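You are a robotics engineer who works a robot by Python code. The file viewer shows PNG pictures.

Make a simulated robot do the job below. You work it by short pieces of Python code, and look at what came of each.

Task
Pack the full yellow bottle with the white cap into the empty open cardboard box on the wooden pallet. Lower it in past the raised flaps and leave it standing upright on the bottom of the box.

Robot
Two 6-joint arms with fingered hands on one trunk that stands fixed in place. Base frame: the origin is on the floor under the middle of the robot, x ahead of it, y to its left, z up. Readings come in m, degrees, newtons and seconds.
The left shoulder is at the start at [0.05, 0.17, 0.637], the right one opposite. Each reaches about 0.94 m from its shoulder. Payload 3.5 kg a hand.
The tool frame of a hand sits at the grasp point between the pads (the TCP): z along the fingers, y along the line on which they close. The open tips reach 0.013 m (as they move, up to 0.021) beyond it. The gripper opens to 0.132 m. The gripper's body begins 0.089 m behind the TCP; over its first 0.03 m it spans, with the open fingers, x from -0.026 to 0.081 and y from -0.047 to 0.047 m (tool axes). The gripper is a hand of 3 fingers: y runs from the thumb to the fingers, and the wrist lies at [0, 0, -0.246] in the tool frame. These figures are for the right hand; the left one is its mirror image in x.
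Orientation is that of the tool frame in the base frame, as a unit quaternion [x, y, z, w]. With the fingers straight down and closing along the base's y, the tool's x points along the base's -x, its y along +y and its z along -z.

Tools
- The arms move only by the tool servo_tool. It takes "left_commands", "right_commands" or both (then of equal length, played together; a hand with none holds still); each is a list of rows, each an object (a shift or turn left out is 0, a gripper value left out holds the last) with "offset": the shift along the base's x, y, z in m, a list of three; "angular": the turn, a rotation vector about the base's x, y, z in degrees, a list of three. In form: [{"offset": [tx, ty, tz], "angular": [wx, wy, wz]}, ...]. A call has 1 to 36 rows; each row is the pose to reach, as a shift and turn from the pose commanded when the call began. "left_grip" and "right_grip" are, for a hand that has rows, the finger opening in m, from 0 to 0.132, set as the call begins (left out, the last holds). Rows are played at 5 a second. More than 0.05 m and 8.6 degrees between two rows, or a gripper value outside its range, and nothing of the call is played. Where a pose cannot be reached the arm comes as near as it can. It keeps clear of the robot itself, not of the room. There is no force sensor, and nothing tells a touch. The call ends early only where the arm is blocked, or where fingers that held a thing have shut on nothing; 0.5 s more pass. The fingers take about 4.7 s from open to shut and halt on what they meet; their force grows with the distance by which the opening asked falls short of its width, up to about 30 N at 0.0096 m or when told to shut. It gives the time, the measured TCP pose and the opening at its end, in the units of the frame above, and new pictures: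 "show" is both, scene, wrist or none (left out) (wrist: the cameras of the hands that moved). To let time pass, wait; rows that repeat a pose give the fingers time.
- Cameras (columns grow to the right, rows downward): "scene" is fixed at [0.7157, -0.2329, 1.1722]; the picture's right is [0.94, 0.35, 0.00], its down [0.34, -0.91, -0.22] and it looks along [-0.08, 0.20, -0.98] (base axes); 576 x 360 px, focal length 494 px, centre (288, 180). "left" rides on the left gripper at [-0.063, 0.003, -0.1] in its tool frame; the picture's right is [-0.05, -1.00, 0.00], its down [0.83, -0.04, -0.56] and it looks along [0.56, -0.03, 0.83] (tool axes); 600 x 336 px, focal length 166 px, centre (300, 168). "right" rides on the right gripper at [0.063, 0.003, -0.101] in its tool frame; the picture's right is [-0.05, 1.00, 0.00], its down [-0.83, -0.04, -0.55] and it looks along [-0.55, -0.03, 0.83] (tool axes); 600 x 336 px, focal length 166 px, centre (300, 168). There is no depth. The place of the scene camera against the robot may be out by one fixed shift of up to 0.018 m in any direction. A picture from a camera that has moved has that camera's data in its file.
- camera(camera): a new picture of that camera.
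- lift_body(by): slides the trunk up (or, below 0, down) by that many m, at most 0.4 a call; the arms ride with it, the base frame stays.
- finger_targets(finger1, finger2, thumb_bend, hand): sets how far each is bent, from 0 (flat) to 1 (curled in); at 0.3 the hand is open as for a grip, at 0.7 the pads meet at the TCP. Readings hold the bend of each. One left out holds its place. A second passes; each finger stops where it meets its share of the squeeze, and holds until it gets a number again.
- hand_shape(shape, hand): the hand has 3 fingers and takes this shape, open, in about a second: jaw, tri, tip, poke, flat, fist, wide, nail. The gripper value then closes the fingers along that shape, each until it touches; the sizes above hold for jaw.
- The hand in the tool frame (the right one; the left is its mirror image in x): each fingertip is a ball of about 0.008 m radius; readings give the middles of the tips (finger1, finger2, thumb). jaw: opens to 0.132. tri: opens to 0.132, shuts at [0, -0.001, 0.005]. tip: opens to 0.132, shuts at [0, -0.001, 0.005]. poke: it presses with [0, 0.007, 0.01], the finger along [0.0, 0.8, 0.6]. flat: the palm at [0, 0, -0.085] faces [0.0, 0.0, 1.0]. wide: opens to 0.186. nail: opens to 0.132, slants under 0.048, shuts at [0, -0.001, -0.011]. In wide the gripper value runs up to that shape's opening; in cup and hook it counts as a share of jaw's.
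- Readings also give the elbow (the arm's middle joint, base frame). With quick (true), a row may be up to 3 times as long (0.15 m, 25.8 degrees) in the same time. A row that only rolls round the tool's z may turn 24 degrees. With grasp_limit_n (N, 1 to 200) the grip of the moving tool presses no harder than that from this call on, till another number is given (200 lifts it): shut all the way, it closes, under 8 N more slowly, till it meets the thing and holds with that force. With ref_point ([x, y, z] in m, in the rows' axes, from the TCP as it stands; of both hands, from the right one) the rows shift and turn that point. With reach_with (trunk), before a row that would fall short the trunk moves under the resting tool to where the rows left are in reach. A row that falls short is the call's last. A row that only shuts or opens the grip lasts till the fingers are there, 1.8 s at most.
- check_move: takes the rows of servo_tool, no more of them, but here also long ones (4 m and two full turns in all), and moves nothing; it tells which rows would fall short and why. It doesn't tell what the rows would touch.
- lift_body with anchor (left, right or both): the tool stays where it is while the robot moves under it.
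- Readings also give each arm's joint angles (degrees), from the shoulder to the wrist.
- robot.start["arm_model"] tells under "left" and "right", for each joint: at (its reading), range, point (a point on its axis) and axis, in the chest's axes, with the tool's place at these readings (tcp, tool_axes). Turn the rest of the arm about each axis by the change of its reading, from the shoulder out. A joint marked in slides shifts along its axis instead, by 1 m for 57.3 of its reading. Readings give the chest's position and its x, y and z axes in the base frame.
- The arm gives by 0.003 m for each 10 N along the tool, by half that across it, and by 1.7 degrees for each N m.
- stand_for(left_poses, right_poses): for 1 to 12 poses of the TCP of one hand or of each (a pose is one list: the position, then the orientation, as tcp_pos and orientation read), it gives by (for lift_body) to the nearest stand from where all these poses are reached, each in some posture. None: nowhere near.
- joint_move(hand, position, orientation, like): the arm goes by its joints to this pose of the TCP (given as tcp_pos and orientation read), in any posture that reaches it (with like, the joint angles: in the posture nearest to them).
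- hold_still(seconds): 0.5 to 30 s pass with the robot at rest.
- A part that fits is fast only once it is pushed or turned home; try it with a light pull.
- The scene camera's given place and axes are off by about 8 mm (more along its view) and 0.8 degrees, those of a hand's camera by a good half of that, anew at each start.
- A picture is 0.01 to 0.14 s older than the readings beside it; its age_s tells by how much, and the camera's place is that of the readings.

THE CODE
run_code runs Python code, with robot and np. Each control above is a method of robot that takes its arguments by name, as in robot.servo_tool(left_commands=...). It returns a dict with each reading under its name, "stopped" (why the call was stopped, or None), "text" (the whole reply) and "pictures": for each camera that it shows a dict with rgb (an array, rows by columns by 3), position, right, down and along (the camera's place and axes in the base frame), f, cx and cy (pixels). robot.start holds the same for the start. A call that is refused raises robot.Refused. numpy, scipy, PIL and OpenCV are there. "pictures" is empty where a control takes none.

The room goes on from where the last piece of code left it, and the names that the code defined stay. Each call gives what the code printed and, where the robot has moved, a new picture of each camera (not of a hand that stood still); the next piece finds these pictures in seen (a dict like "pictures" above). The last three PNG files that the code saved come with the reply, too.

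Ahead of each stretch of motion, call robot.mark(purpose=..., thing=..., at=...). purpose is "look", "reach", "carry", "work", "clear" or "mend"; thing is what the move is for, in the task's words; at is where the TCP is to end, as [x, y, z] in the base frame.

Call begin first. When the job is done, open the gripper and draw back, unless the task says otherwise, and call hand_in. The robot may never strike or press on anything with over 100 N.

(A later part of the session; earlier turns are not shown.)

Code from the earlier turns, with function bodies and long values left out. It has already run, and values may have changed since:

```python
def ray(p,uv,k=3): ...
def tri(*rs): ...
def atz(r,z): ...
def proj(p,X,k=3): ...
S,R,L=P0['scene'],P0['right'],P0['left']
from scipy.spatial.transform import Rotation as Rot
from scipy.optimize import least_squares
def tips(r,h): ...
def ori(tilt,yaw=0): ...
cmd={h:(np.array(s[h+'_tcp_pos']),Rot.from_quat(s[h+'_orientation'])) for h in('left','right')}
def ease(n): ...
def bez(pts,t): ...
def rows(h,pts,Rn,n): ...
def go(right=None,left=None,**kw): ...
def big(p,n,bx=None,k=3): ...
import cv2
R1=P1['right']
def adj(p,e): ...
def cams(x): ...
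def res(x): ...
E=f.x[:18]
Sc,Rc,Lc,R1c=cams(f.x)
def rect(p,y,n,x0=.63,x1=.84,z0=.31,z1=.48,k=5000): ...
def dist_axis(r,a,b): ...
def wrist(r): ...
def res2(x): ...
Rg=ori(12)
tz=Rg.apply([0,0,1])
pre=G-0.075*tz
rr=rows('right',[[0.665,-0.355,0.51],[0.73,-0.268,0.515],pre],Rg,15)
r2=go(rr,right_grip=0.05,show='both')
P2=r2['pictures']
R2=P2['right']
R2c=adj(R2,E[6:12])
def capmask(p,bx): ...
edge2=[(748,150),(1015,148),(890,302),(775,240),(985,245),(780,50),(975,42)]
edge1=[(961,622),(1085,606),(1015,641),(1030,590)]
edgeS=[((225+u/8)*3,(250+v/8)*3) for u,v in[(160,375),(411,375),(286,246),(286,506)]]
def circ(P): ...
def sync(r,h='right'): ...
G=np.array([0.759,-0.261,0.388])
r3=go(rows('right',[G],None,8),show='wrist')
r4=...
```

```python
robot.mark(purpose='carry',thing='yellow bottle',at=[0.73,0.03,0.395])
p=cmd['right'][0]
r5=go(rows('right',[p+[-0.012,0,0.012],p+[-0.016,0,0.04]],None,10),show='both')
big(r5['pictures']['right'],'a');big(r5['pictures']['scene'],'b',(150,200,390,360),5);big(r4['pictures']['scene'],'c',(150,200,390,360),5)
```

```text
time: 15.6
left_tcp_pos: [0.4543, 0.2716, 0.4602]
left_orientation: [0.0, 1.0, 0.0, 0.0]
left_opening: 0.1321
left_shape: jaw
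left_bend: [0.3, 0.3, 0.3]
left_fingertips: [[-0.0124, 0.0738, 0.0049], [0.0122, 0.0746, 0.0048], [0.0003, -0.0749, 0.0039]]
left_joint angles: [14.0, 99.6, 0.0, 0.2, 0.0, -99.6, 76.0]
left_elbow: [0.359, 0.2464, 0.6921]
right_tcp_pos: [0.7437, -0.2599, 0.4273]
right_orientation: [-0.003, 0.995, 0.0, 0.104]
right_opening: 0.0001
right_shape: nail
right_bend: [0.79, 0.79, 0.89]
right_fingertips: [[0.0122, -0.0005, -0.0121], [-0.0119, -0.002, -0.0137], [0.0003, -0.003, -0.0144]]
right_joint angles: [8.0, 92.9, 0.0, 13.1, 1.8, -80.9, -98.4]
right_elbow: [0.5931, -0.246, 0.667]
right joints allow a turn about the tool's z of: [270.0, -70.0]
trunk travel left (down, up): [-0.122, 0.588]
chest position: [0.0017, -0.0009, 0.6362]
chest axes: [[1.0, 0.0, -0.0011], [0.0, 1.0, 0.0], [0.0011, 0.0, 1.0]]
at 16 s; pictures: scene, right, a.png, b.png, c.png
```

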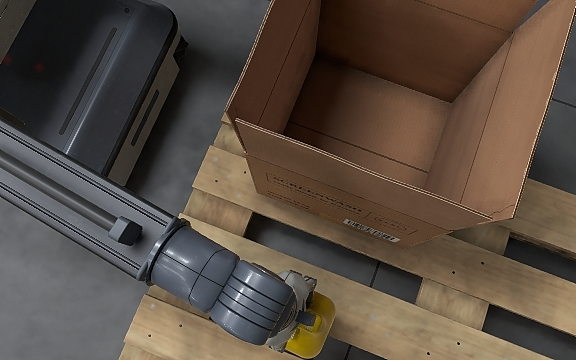

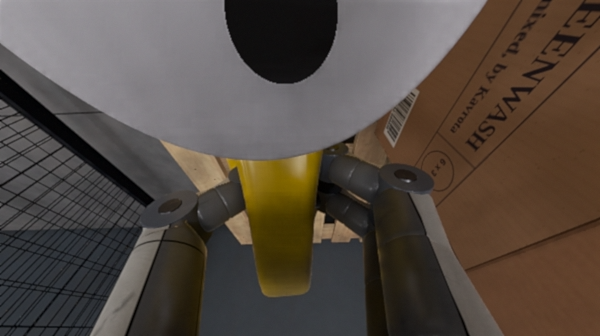

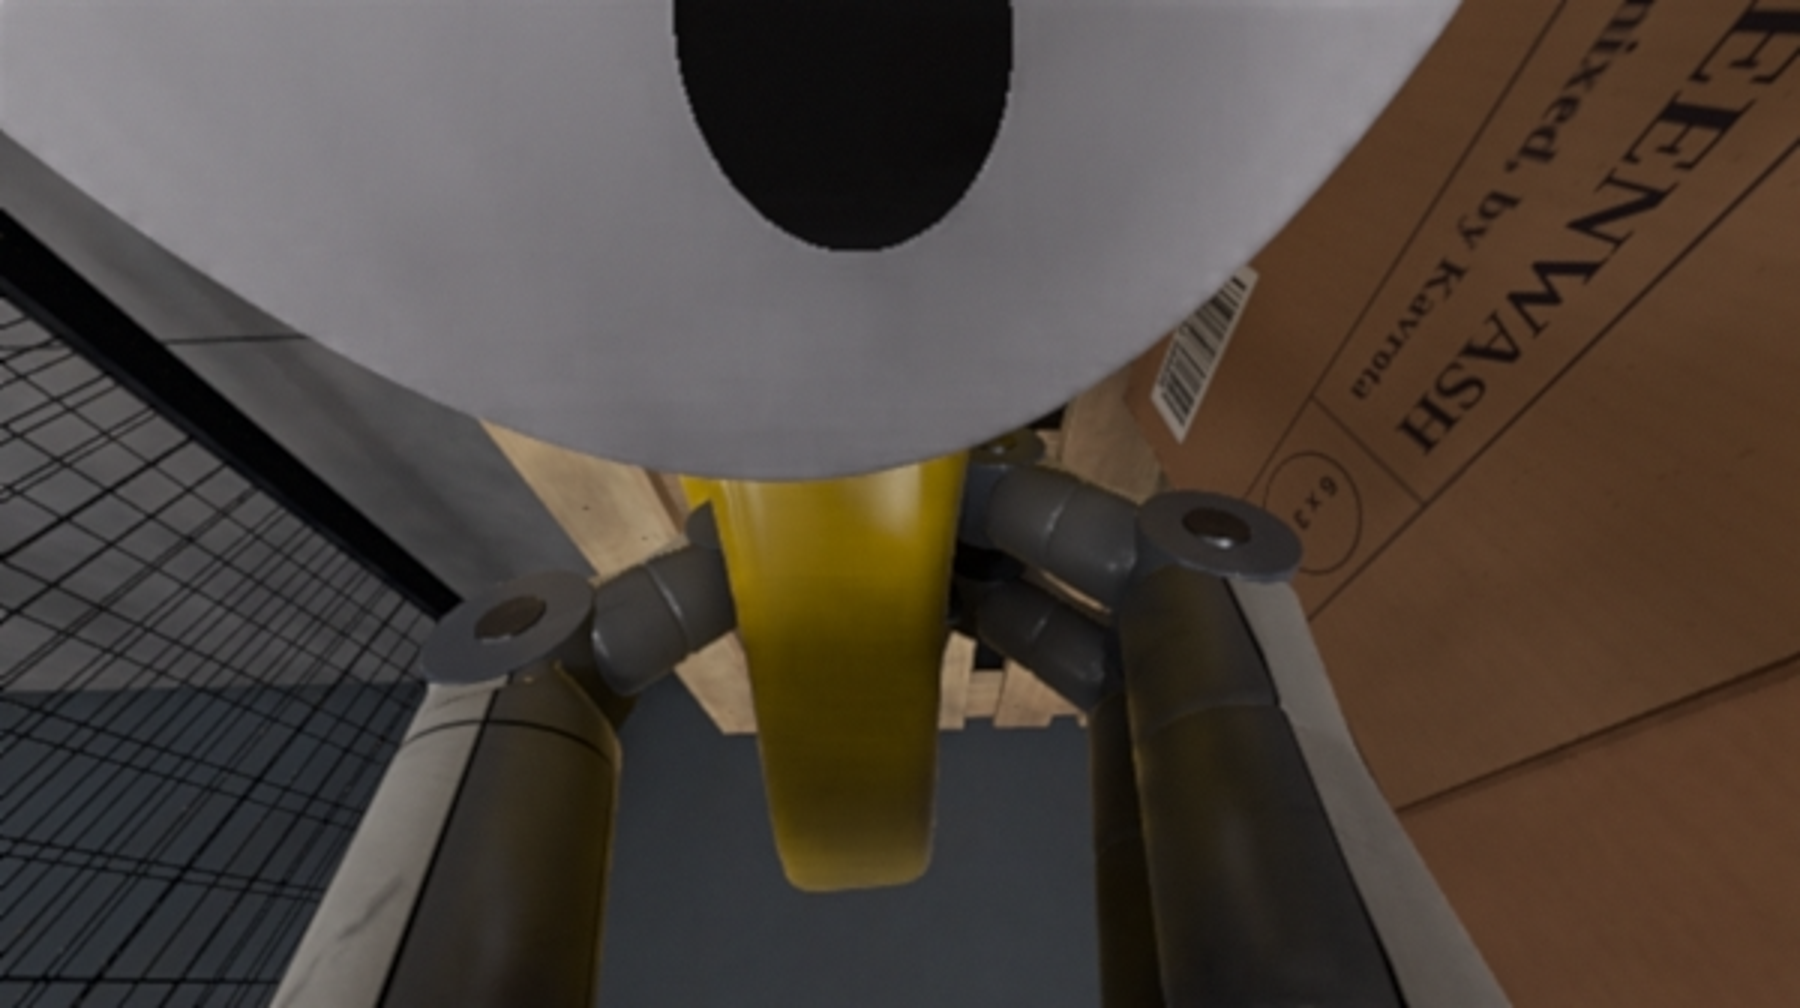

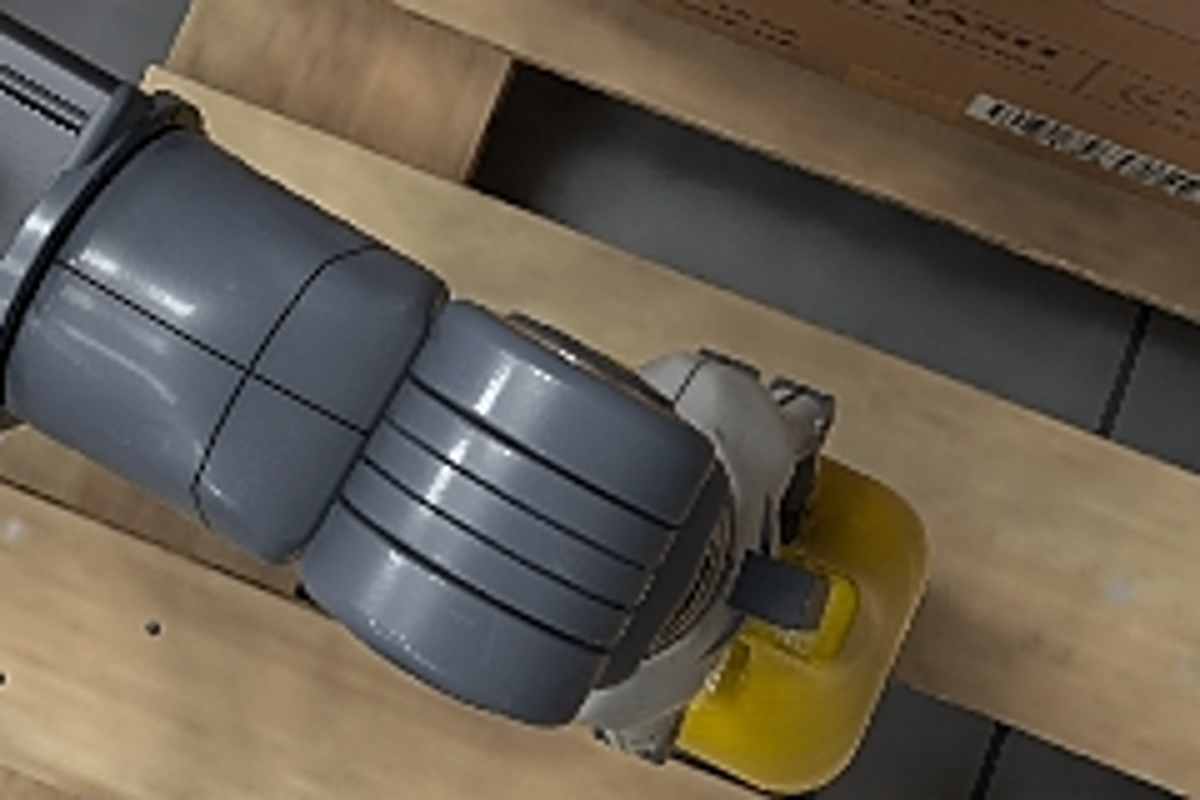

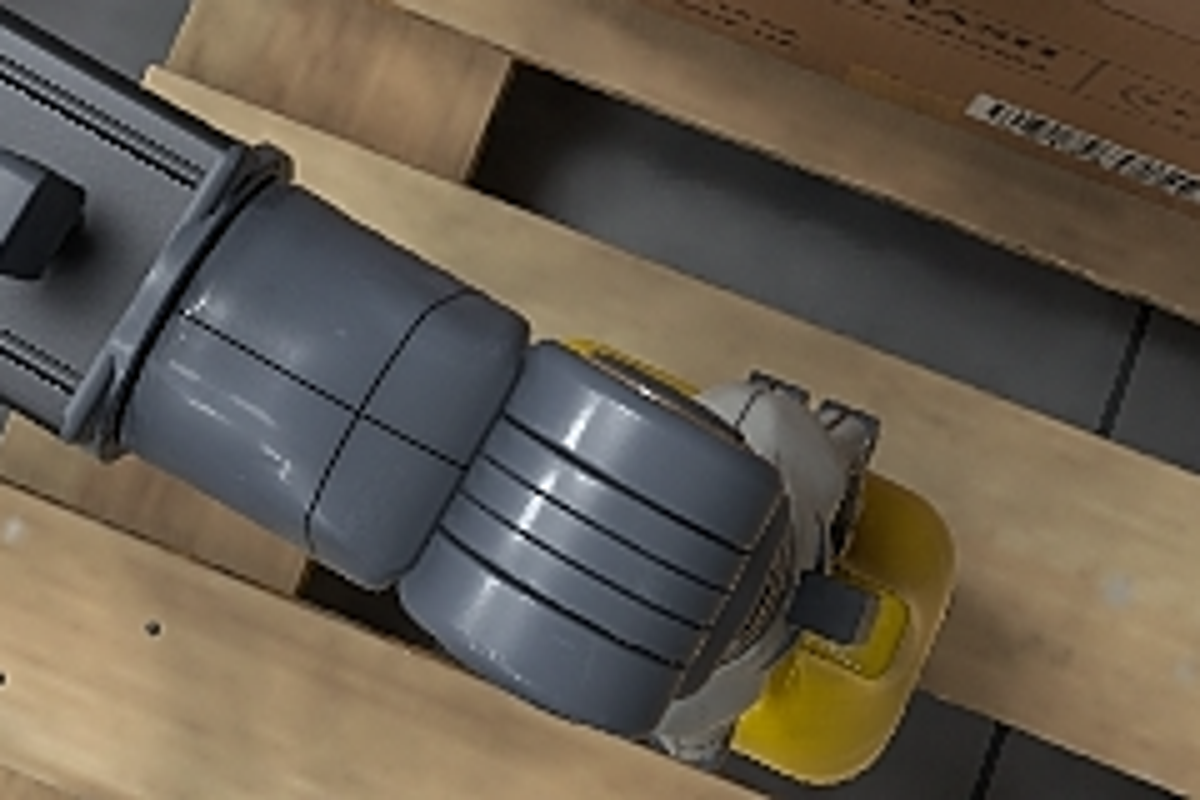

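```python
def lift(by):
    r=robot.lift_body(by=by);print(r['text'])
    for h in('left','right'): sync(r,h)
    return r
r6=lift(0.33)
c=robot.camera(camera='right')['pictures']['right'];big(c,'a');R6=c
path=[[0.70,-0.26,0.85],[0.66,-0.26,0.93],[0.68,-0.17,0.92],[0.72,-0.05,0.915],[0.732,0.035,0.90]]
rr=rows('right',path,None,26)
print(robot.check_move(right_commands=rr)['text'])
print(np.array([cmd['right'][0]+x['offset'] for x in rr]).round(3))
```

```text
time: 20.0
left_tcp_pos: [0.4564, 0.2708, 0.7899]
left_orientation: [0.0, 1.0, 0.0, 0.0]
left_opening: 0.1321
left_shape: jaw
left_bend: [0.3, 0.3, 0.3]
left_fingertips: [[-0.0124, 0.0738, 0.0049], [0.0122, 0.0746, 0.0048], [0.0003, -0.0749, 0.0039]]
left_joint angles: [14.0, 99.5, 0.0, 0.2, 0.0, -99.5, 76.0]
left_elbow: [0.3609, 0.2484, 1.0217]
right_tcp_pos: [0.7428, -0.2607, 0.7558]
right_orientation: [-0.003, 0.995, 0.0, 0.104]
right_opening: 0.0001
right_shape: nail
right_bend: [0.79, 0.8, 0.88]
right_fingertips: [[0.0123, -0.0005, -0.0107], [-0.0125, -0.0025, -0.0143], [-0.0003, -0.0029, -0.0137]]
right_joint angles: [8.0, 92.9, 0.0, 13.0, 1.8, -80.9, -98.4]
right_elbow: [0.5918, -0.2496, 0.9962]
trunk travel left (down, up): [-0.452, 0.258]
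chest position: [0.0019, -0.0001, 0.9659]
chest axes: [[1.0, 0.0, -0.0011], [0.0, 1.0, 0.0], [0.0011, 0.0, 1.0]]
every row is in reach
right fingertips at the last pose, as now bent (base frame): [[0.718, 0.035, 0.91], [0.741, 0.034, 0.918], [0.729, 0.033, 0.915]]
[[ 0.742 -0.261  0.758]
 [ 0.74  -0.261  0.763]
 [ 0.736 -0.261  0.771]
 [ 0.731 -0.26   0.782]
 [ 0.724 -0.26   0.796]
 [ 0.717 -0.259  0.811]
 [ 0.71  -0.257  0.828]
 [ 0.703 -0.253  0.845]
 [ 0.696 -0.247  0.861]
 [ 0.691 -0.237  0.876]
 [ 0.687 -0.225  0.888]
 [ 0.686 -0.209  0.898]
 [ 0.687 -0.19   0.906]
 [ 0.689 -0.168  0.91 ]
 [ 0.694 -0.143  0.913]
 [ 0.699 -0.118  0.914]
 [ 0.705 -0.092  0.913]
 [ 0.711 -0.067  0.912]
 [ 0.716 -0.043  0.91 ]
 [ 0.721 -0.023  0.908]
 [ 0.725 -0.005  0.906]
 [ 0.728  0.01   0.904]
 [ 0.73   0.021  0.902]
 [ 0.731  0.029  0.901]
 [ 0.732  0.033  0.9  ]
 [ 0.732  0.035  0.9  ]]
at 20 s; pictures: scene, right, left, a.png
```

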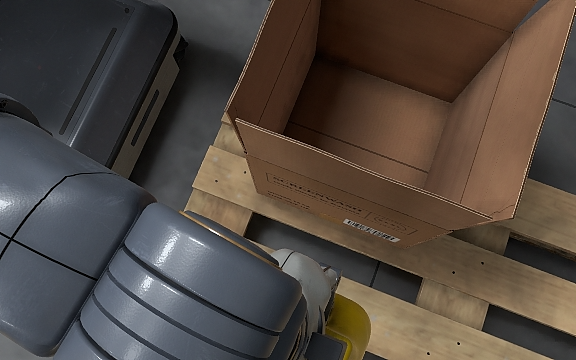

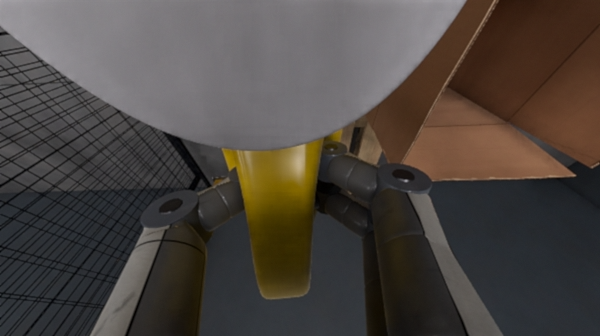

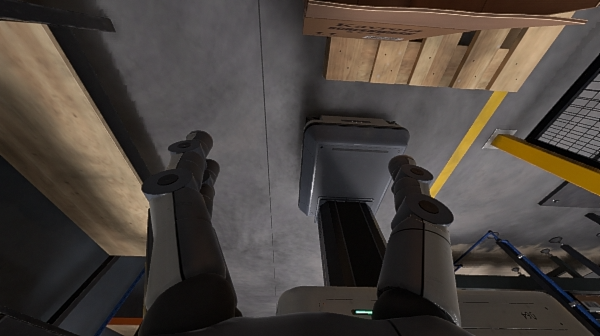

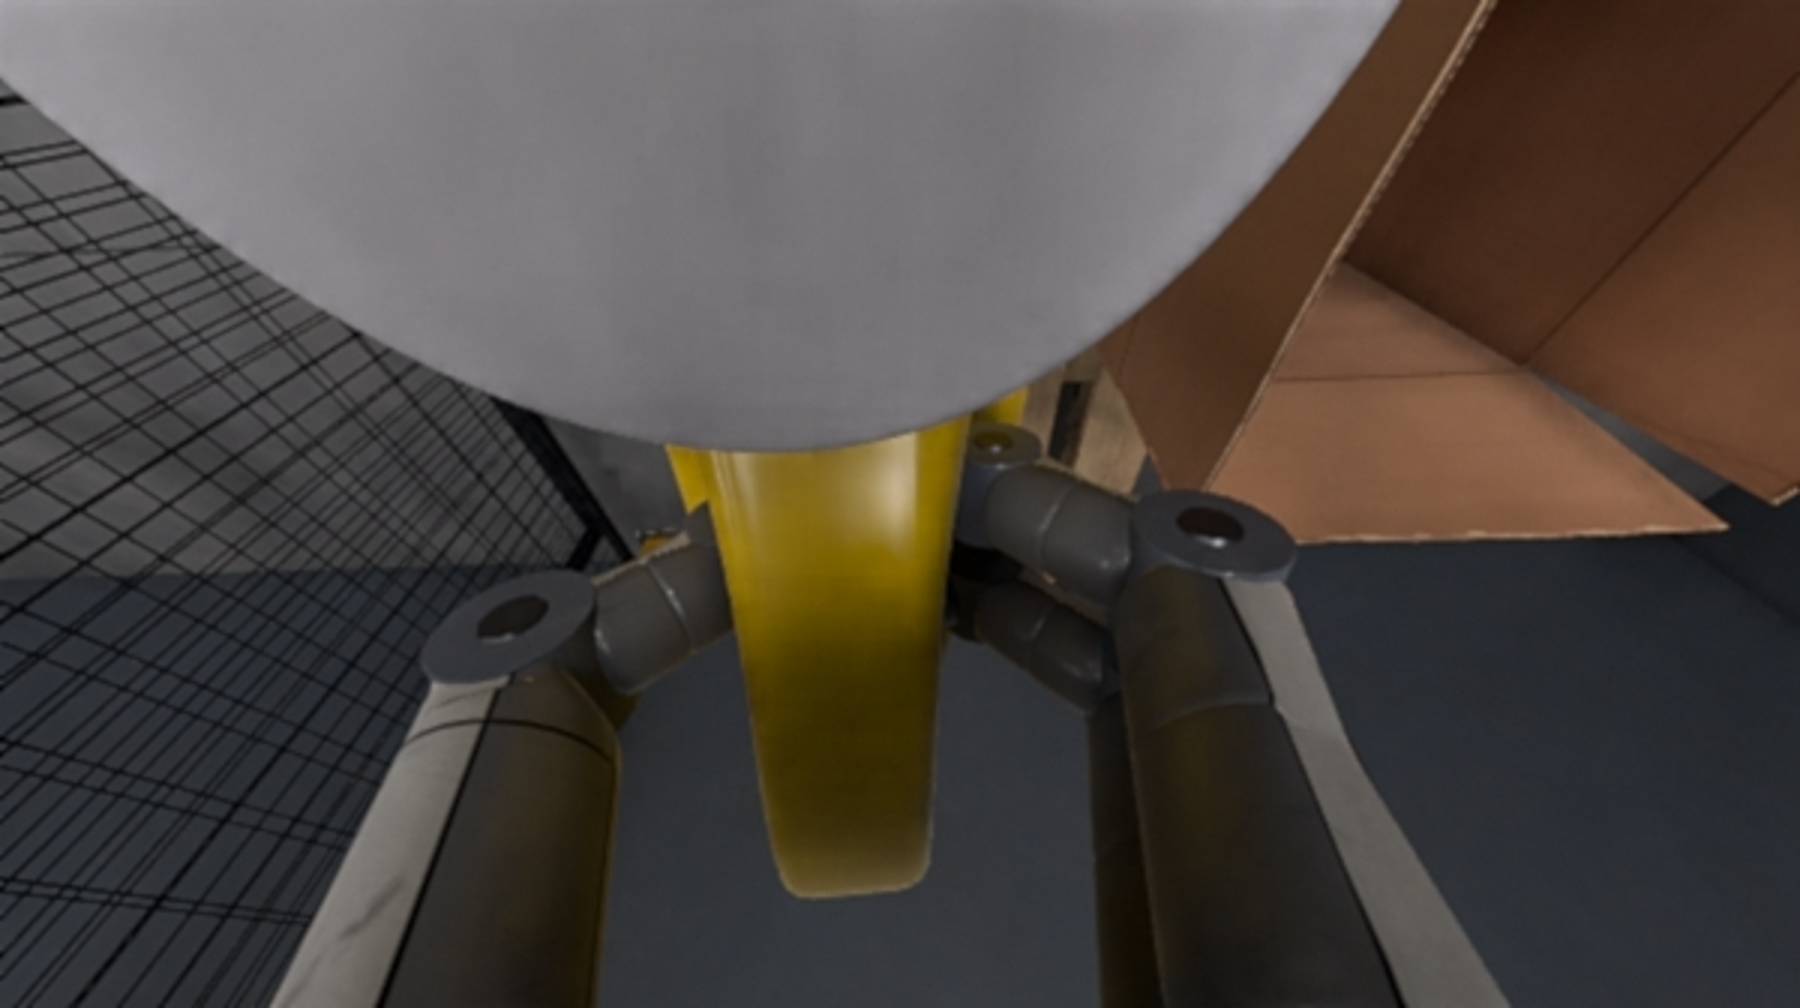

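```python
L6=adj(seen['left'],E[12:18]);R6c=adj(R6,E[6:12])
big(seen['left'],'a',(280,0,600,110),5)
def plane(c,a,b,k=3):
    o,d=ray(c,a,k);n=np.cross(d,ray(c,b,k)[1]);return o,n
def hit(r,pl):
    o,d=r;return (o+d*((pl[0]-o)@pl[1])/(d@pl[1])).round(4)
print('right flap',[hit(ray(R6c,uv),plane(Sc,(708,358),(1477,657))) for uv in[(1490,0),(1340,255),(1208,488)]])
print('far flap',[hit(ray(R6c,uv),plane(Sc,(1541,655),(1728,20))) for uv in[(1300,543),(1725,527)]])
print('near flap corner',tri(ray(Sc,(675,333)),ray(L6,(586,22),1)))
print('rim FL',tri(ray(Sc,(1537,97)),ray(R6c,(1524,367))))
```

```text
right flap [array([ 0.6765, -0.0779,  0.6276]), array([ 0.7485, -0.0787,  0.6253]), array([ 0.8768, -0.0815,  0.6264])]
far flap [array([ 0.9289, -0.0031,  0.6282]), array([0.9317, 0.2686, 0.6252])]
near flap corner (array([ 0.5761, -0.0716,  0.6275]), [0.0011, 0.0011])
rim FL (array([0.9086, 0.2602, 0.4664]), [0.0003, 0.0003])
at 20 s; pictures: a.png
```

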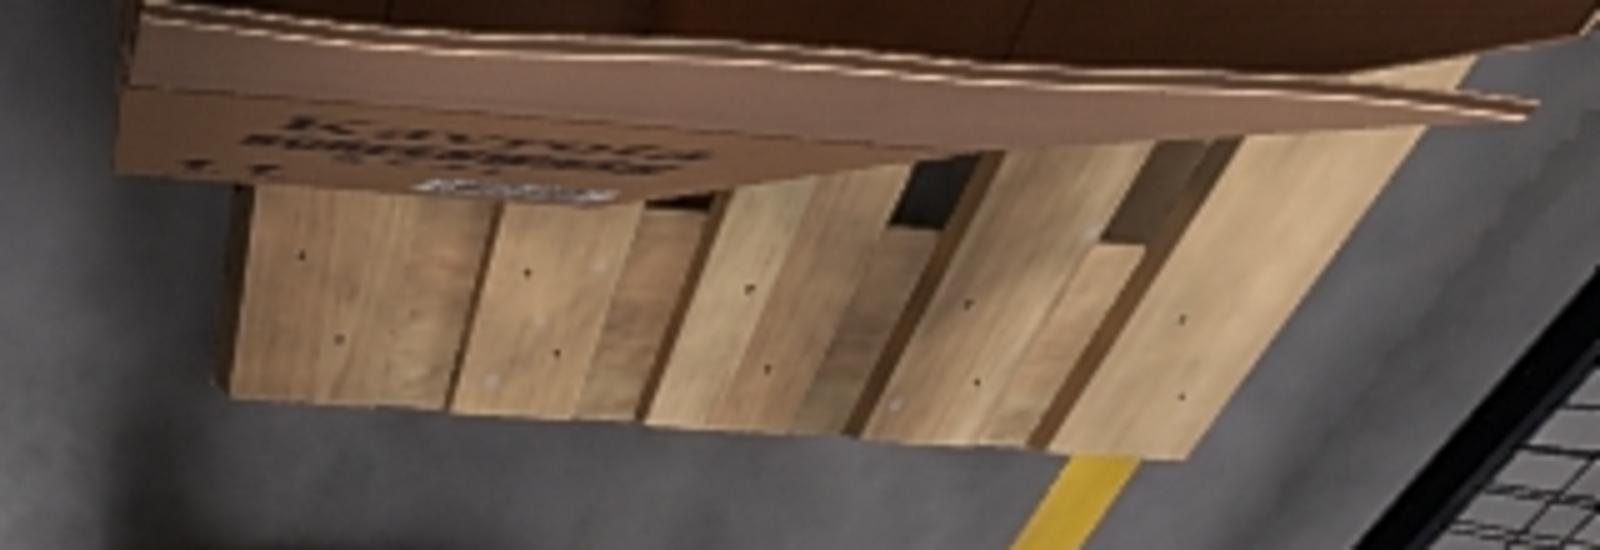

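```python
path=[[0.70,-0.26,0.86],[0.66,-0.26,0.94],[0.68,-0.17,0.93],[0.72,-0.05,0.925],[0.728,0.03,0.91]]
rr=rows('right',path,None,26)
r7=go(rr,show='both')
big(r7['pictures']['scene'],'a',(200,0,500,200),5)
for z in(.50,.505,.51,.515,.52,.53):
    print(z,robot.check_move(right_commands=[{'offset':(np.array([0.735,0.028,z])-cmd['right'][0]).tolist()}])['text'][:200])
```

```text
time: 25.5
left_tcp_pos: [0.4563, 0.2711, 0.7903]
left_orientation: [0.0, 1.0, 0.0, 0.0]
left_opening: 0.1321
left_shape: jaw
left_bend: [0.3, 0.3, 0.3]
left_fingertips: [[-0.0124, 0.0738, 0.0049], [0.0122, 0.0746, 0.0048], [0.0003, -0.0749, 0.0039]]
left_joint angles: [14.0, 99.5, 0.0, 0.2, 0.0, -99.6, 76.0]
left_elbow: [0.3609, 0.2484, 1.0217]
right_tcp_pos: [0.7299, 0.0316, 0.9128]
right_orientation: [-0.003, 0.995, 0.0, 0.104]
right_opening: 0.0001
right_shape: nail
right_bend: [0.79, 0.8, 0.87]
right_fingertips: [[0.0122, -0.0017, -0.0122], [-0.0125, -0.0022, -0.0131], [-0.0006, -0.0027, -0.0128]]
right_joint angles: [-17.7, 105.9, 0.0, 15.1, -3.6, -94.4, -73.2]
right_elbow: [0.5868, 0.0003, 1.1289]
right joints allow a turn about the tool's z of: [240.0, -100.0]
trunk travel left (down, up): [-0.452, 0.258]
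chest position: [0.0019, 0.0003, 0.966]
chest axes: [[1.0, 0.0, -0.0011], [0.0, 1.0, -0.0004], [0.0011, 0.0004, 1.0]]
0.5 right hand would fall short: row 1 (row 1: joint 3 at its end (1 is at the shoulder); short by 0.006 m and 0.0 degrees; the last pose is in reach with the trunk moved by -0.05 m; with reach_with the r
0.505 every row is in reach
right fingertips at the last pose, as now bent (base frame): [[0.721, 0.027, 0.516], [0.744, 0.026, 0.522], [0.732, 0.026, 0.519]]
0.51 every row is in reach
right fingertips at the last pose, as now bent (base frame): [[0.721, 0.027, 0.521], [0.744, 0.026, 0.527], [0.732, 0.026, 0.524]]
0.515 every row is in reach
right fingertips at the last pose, as now bent (base frame): [[0.721, 0.027, 0.526], [0.744, 0.026, 0.532], [0.732, 0.026, 0.529]]
0.52 every row is in reach
right fingertips at the last pose, as now bent (base frame): [[0.721, 0.027, 0.531], [0.744, 0.026, 0.537], [0.732, 0.026, 0.534]]
0.53 every row is in reach
right fingertips at the last pose, as now bent (base frame): [[0.721, 0.027, 0.541], [0.744, 0.026, 0.547], [0.732, 0.026, 0.544]]
at 26 s; pictures: scene, right, a.png
```

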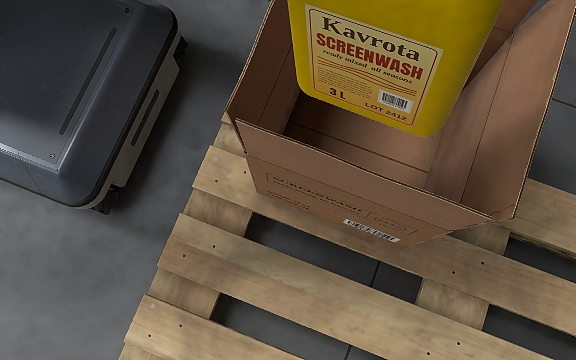

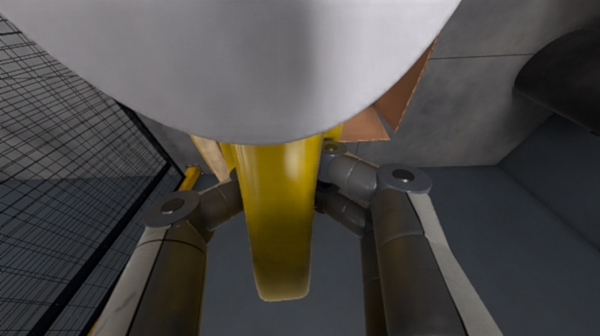

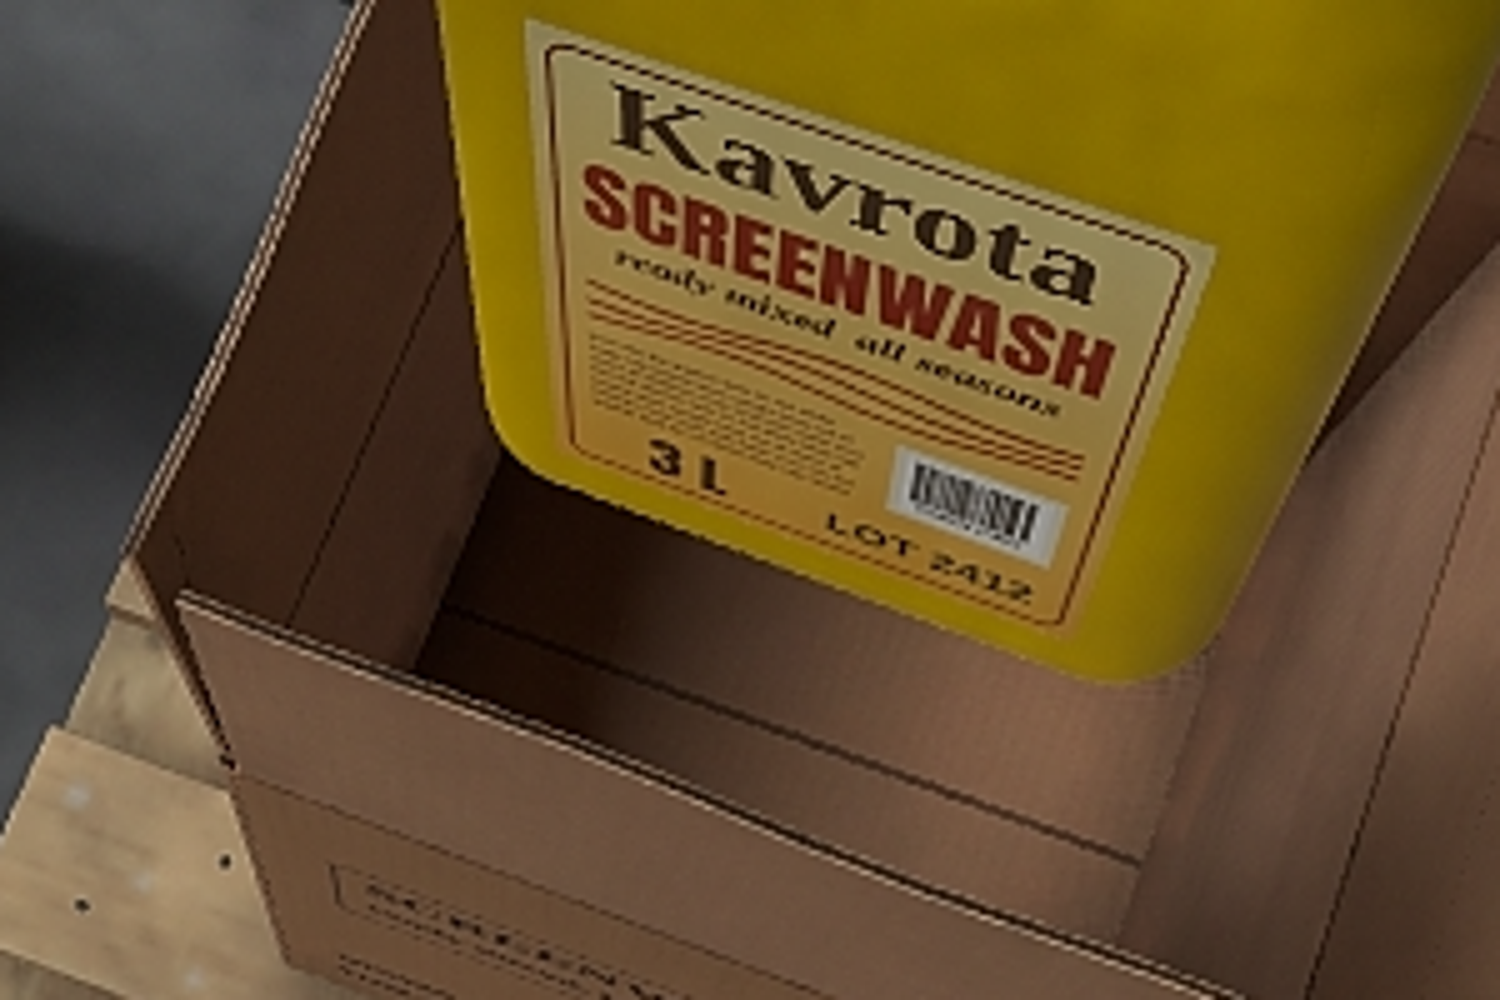

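```python
def aty(r,y):
    o,d=r;return o+d*(y-o[1])/d[1]
print([atz(ray(Sc,(225+u/8,250+v/8),1),z).tolist() for u,v,z in[(620,225,.31),(440,685,.31),(160,340,.32),(925,600,.31)]])
lab=np.array([aty(ray(R1c,uv),-0.311) for uv in[(925,315),(797,437),(815,300),(913,200)]]);print(lab.round(4))
uvs=np.array([(525,18),(1218,247),(1070,645),(560,452)])/5+[200,0]
print(np.array([aty(ray(Sc,uv,1),-0.022) for uv in uvs]).round(4))
hook0=np.array([0.752,-0.261,0.402])
def fitjug(uvs,r):
    h=np.mean(tips(r,'right'),0)
    def rs(x):
        Rj=Rot.from_rotvec(x[3:6]);w,hh=x[6:8];c=lab.mean(0)
        M=c+np.array([[-w,0,hh],[w,0,hh],[w,0,-hh],[-w,0,-hh]])
        W=Rj.apply(M-hook0)+x[:3]
        return np.r_[np.ravel([proj(Sc,q,1)-uv for q,uv in zip(W,uvs)])/.4,(x[1]-h[1])/.002,(M-lab)[:,[0,2]].ravel()/.003]
    g=least_squares(rs,np.r_[h,0,0,0,.055,.055])
    print('hook',g.x[:3].round(4),'tips',h.round(4),'rot',np.degrees(g.x[3:6]).round(1),g.x[6:].round(4),g.fun.round(1))
    return g.x
J=fitjug(uvs,r7)
for q in[(0.655,-.261,.148),(0.665,-.261,.148),(0.82,-.261,.148),(0.655,-.261,.35),(0.738,-.311,.148)]: print(q,(Rot.from_rotvec(J[3:6]).apply(np.array(q)-hook0)+J[:3]-r7['right_tcp_pos']).round(4))
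print(atz(ray(Rc,(250+450/8,140+147/8),1),0.15))
```

```text
[[0.7362, -0.2104, 0.31], [0.7342, -0.3129, 0.31], [0.6534, -0.268, 0.32], [0.8238, -0.2602, 0.31]]
[[ 0.6809 -0.311   0.3073]
 [ 0.793  -0.311   0.3073]
 [ 0.7972 -0.311   0.1518]
 [ 0.6836 -0.311   0.1766]]
[[ 0.6529 -0.022   0.8216]
 [ 0.7683 -0.022   0.8238]
 [ 0.7892 -0.022   0.6499]
 [ 0.667  -0.022   0.6559]]
hook [0.7156 0.0294 0.923 ] tips [0.7276 0.0294 0.9253] rot [-4.  -6.9 -3.9] [0.0572 0.071 ] [ 0.1 -0.5 -0.1  0.5  0.1 -0.6 -0.   0.7 -0.   0.2 -0.2  0.9 -0.2 -0.4
  4.3 -0.7 -3.9]
(0.655, -0.261, 0.148) [-0.0807 -0.0146 -0.2532]
(0.665, -0.261, 0.148) [-0.0708 -0.0152 -0.252 ]
(0.82, -0.261, 0.148) [ 0.0827 -0.0252 -0.2331]
(0.655, -0.261, 0.35) [-0.1043  0.0002 -0.0531]
(0.738, -0.311, 0.148) [-0.0021 -0.0697 -0.2399]
[ 0.6614 -0.2596  0.15  ]
at 26 s; pictures: none, as the robot has not moved
```

```python
rect(R1c,-0.311,'a',.62,.86,.12,.36,4000)
rect(adj(r7['pictures']['scene'],E[:6]),-0.03,'b',.60,.86,.62,.88,4000)
```

```text
at 26 s; pictures: a.png, b.png
```

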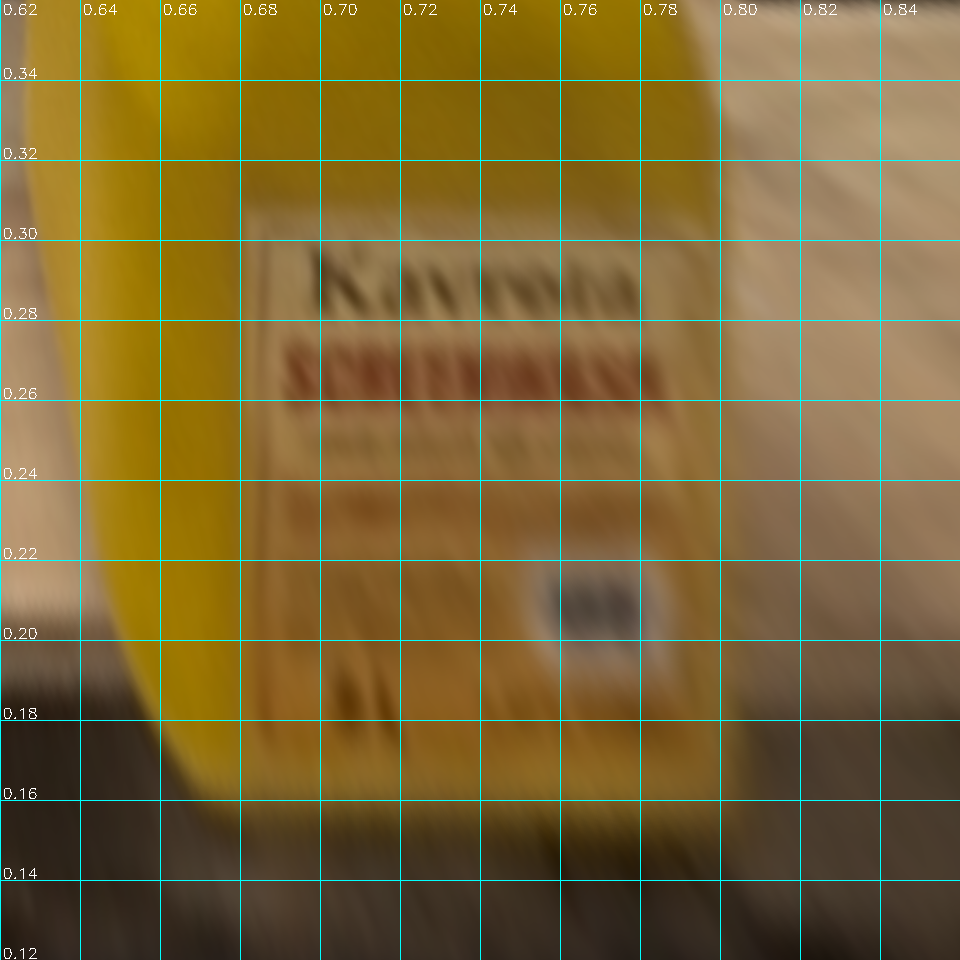

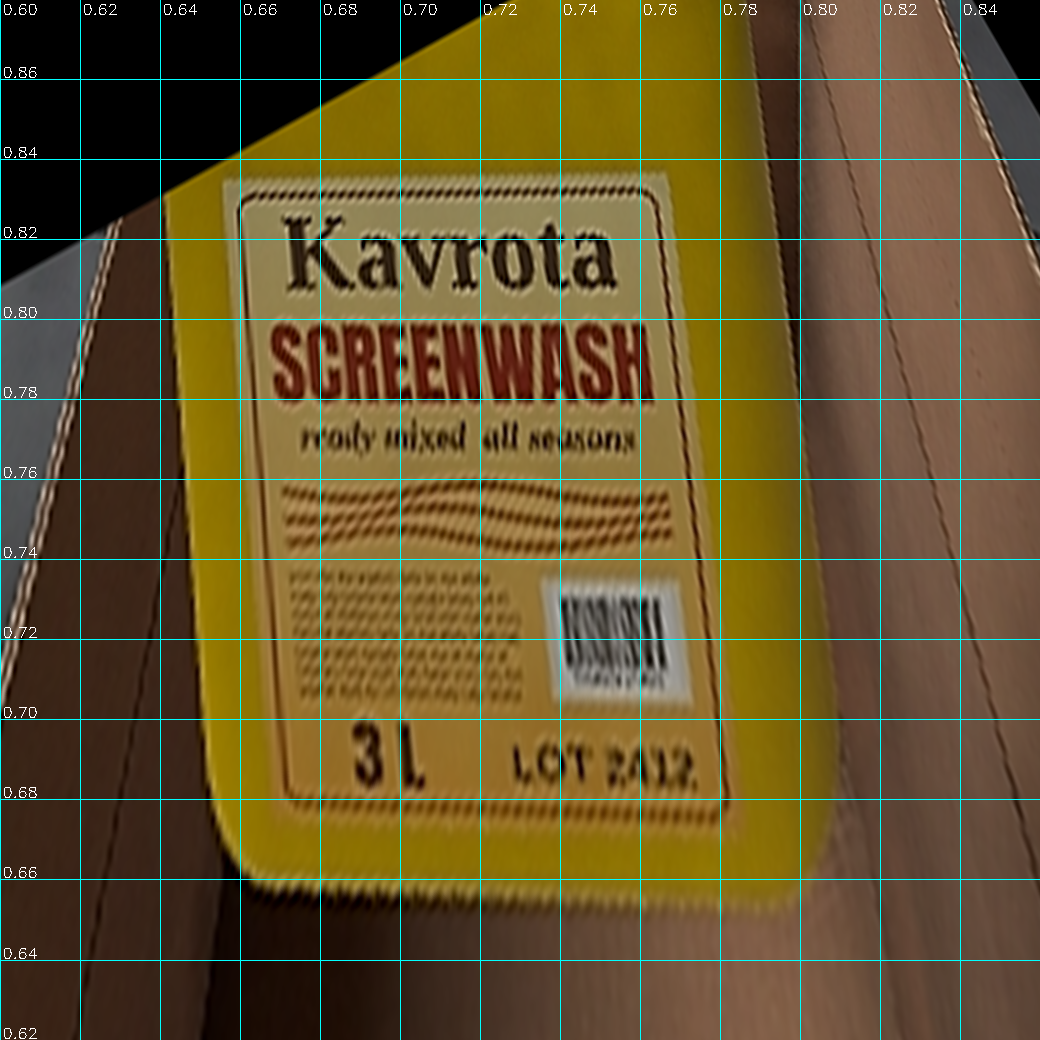

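```python
robot.mark(purpose='carry',thing='yellow bottle',at=[0.737,0.03,0.397])
r8=lift(-0.125)
r9=go(rows('right',[[0.728,0.037,0.6],[0.713,0.038,0.428]],None,20),show='both')
big(r9['pictures']['scene'],'a',(150,0,450,200),5);big(r9['pictures']['right'],'b')
L9=robot.camera(camera='left')['pictures']['left'];big(L9,'c',(350,0,600,200),5)
```

```text
time: 27.9
left_tcp_pos: [0.4561, 0.2706, 0.6639]
left_orientation: [0.0, 1.0, 0.0, 0.0]
left_opening: 0.1321
left_shape: jaw
left_bend: [0.3, 0.3, 0.3]
left_fingertips: [[-0.0124, 0.0738, 0.0049], [0.0122, 0.0746, 0.0048], [0.0003, -0.0749, 0.0039]]
left_joint angles: [13.9, 99.5, 0.0, 0.2, 0.0, -99.6, 76.1]
left_elbow: [0.3604, 0.2479, 0.8961]
right_tcp_pos: [0.7303, 0.0312, 0.788]
right_orientation: [-0.003, 0.995, 0.0, 0.104]
right_opening: 0.0001
right_shape: nail
right_bend: [0.79, 0.8, 0.87]
right_fingertips: [[0.0122, -0.0018, -0.0105], [-0.0125, -0.0022, -0.0131], [-0.0006, -0.0027, -0.0128]]
right_joint angles: [-17.7, 106.0, 0.0, 15.1, -3.6, -94.4, -73.2]
right_elbow: [0.5857, 0.0022, 1.0028]
trunk travel left (down, up): [-0.327, 0.383]
chest position: [0.0008, 0.0001, 0.8407]
chest axes: [[1.0, 0.0, -0.0011], [0.0, 1.0, -0.0004], [0.0011, 0.0004, 1.0]]
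time: 32.3
left_tcp_pos: [0.456, 0.2706, 0.6634]
left_orientation: [0.0, 1.0, 0.0, 0.0]
left_opening: 0.1321
left_shape: jaw
left_bend: [0.3, 0.3, 0.3]
left_fingertips: [[-0.0124, 0.0738, 0.0049], [0.0122, 0.0746, 0.0048], [0.0003, -0.0749, 0.0039]]
left_joint angles: [13.9, 99.5, 0.0, 0.2, 0.0, -99.5, 76.0]
left_elbow: [0.3612, 0.2457, 0.8959]
right_tcp_pos: [0.712, 0.0372, 0.4266]
right_orientation: [-0.003, 0.995, 0.0, 0.104]
right_opening: 0.0001
right_shape: nail
right_bend: [0.79, 0.8, 0.87]
right_fingertips: [[0.0122, -0.0018, -0.0105], [-0.0125, -0.004, -0.014], [-0.0006, -0.0027, -0.0128]]
right_joint angles: [-18.7, 75.0, 0.0, 14.1, -4.2, -63.6, -70.1]
right_elbow: [0.5676, 0.0044, 0.6921]
right joints allow a turn about the tool's z of: [240.0, -100.0]
trunk travel left (down, up): [-0.327, 0.383]
chest position: [0.0008, 0.0001, 0.8407]
chest axes: [[1.0, 0.0, -0.0011], [0.0, 1.0, -0.0004], [0.0011, 0.0004, 1.0]]
at 32 s; pictures: scene, right, left, a.png, b.png, c.png
```

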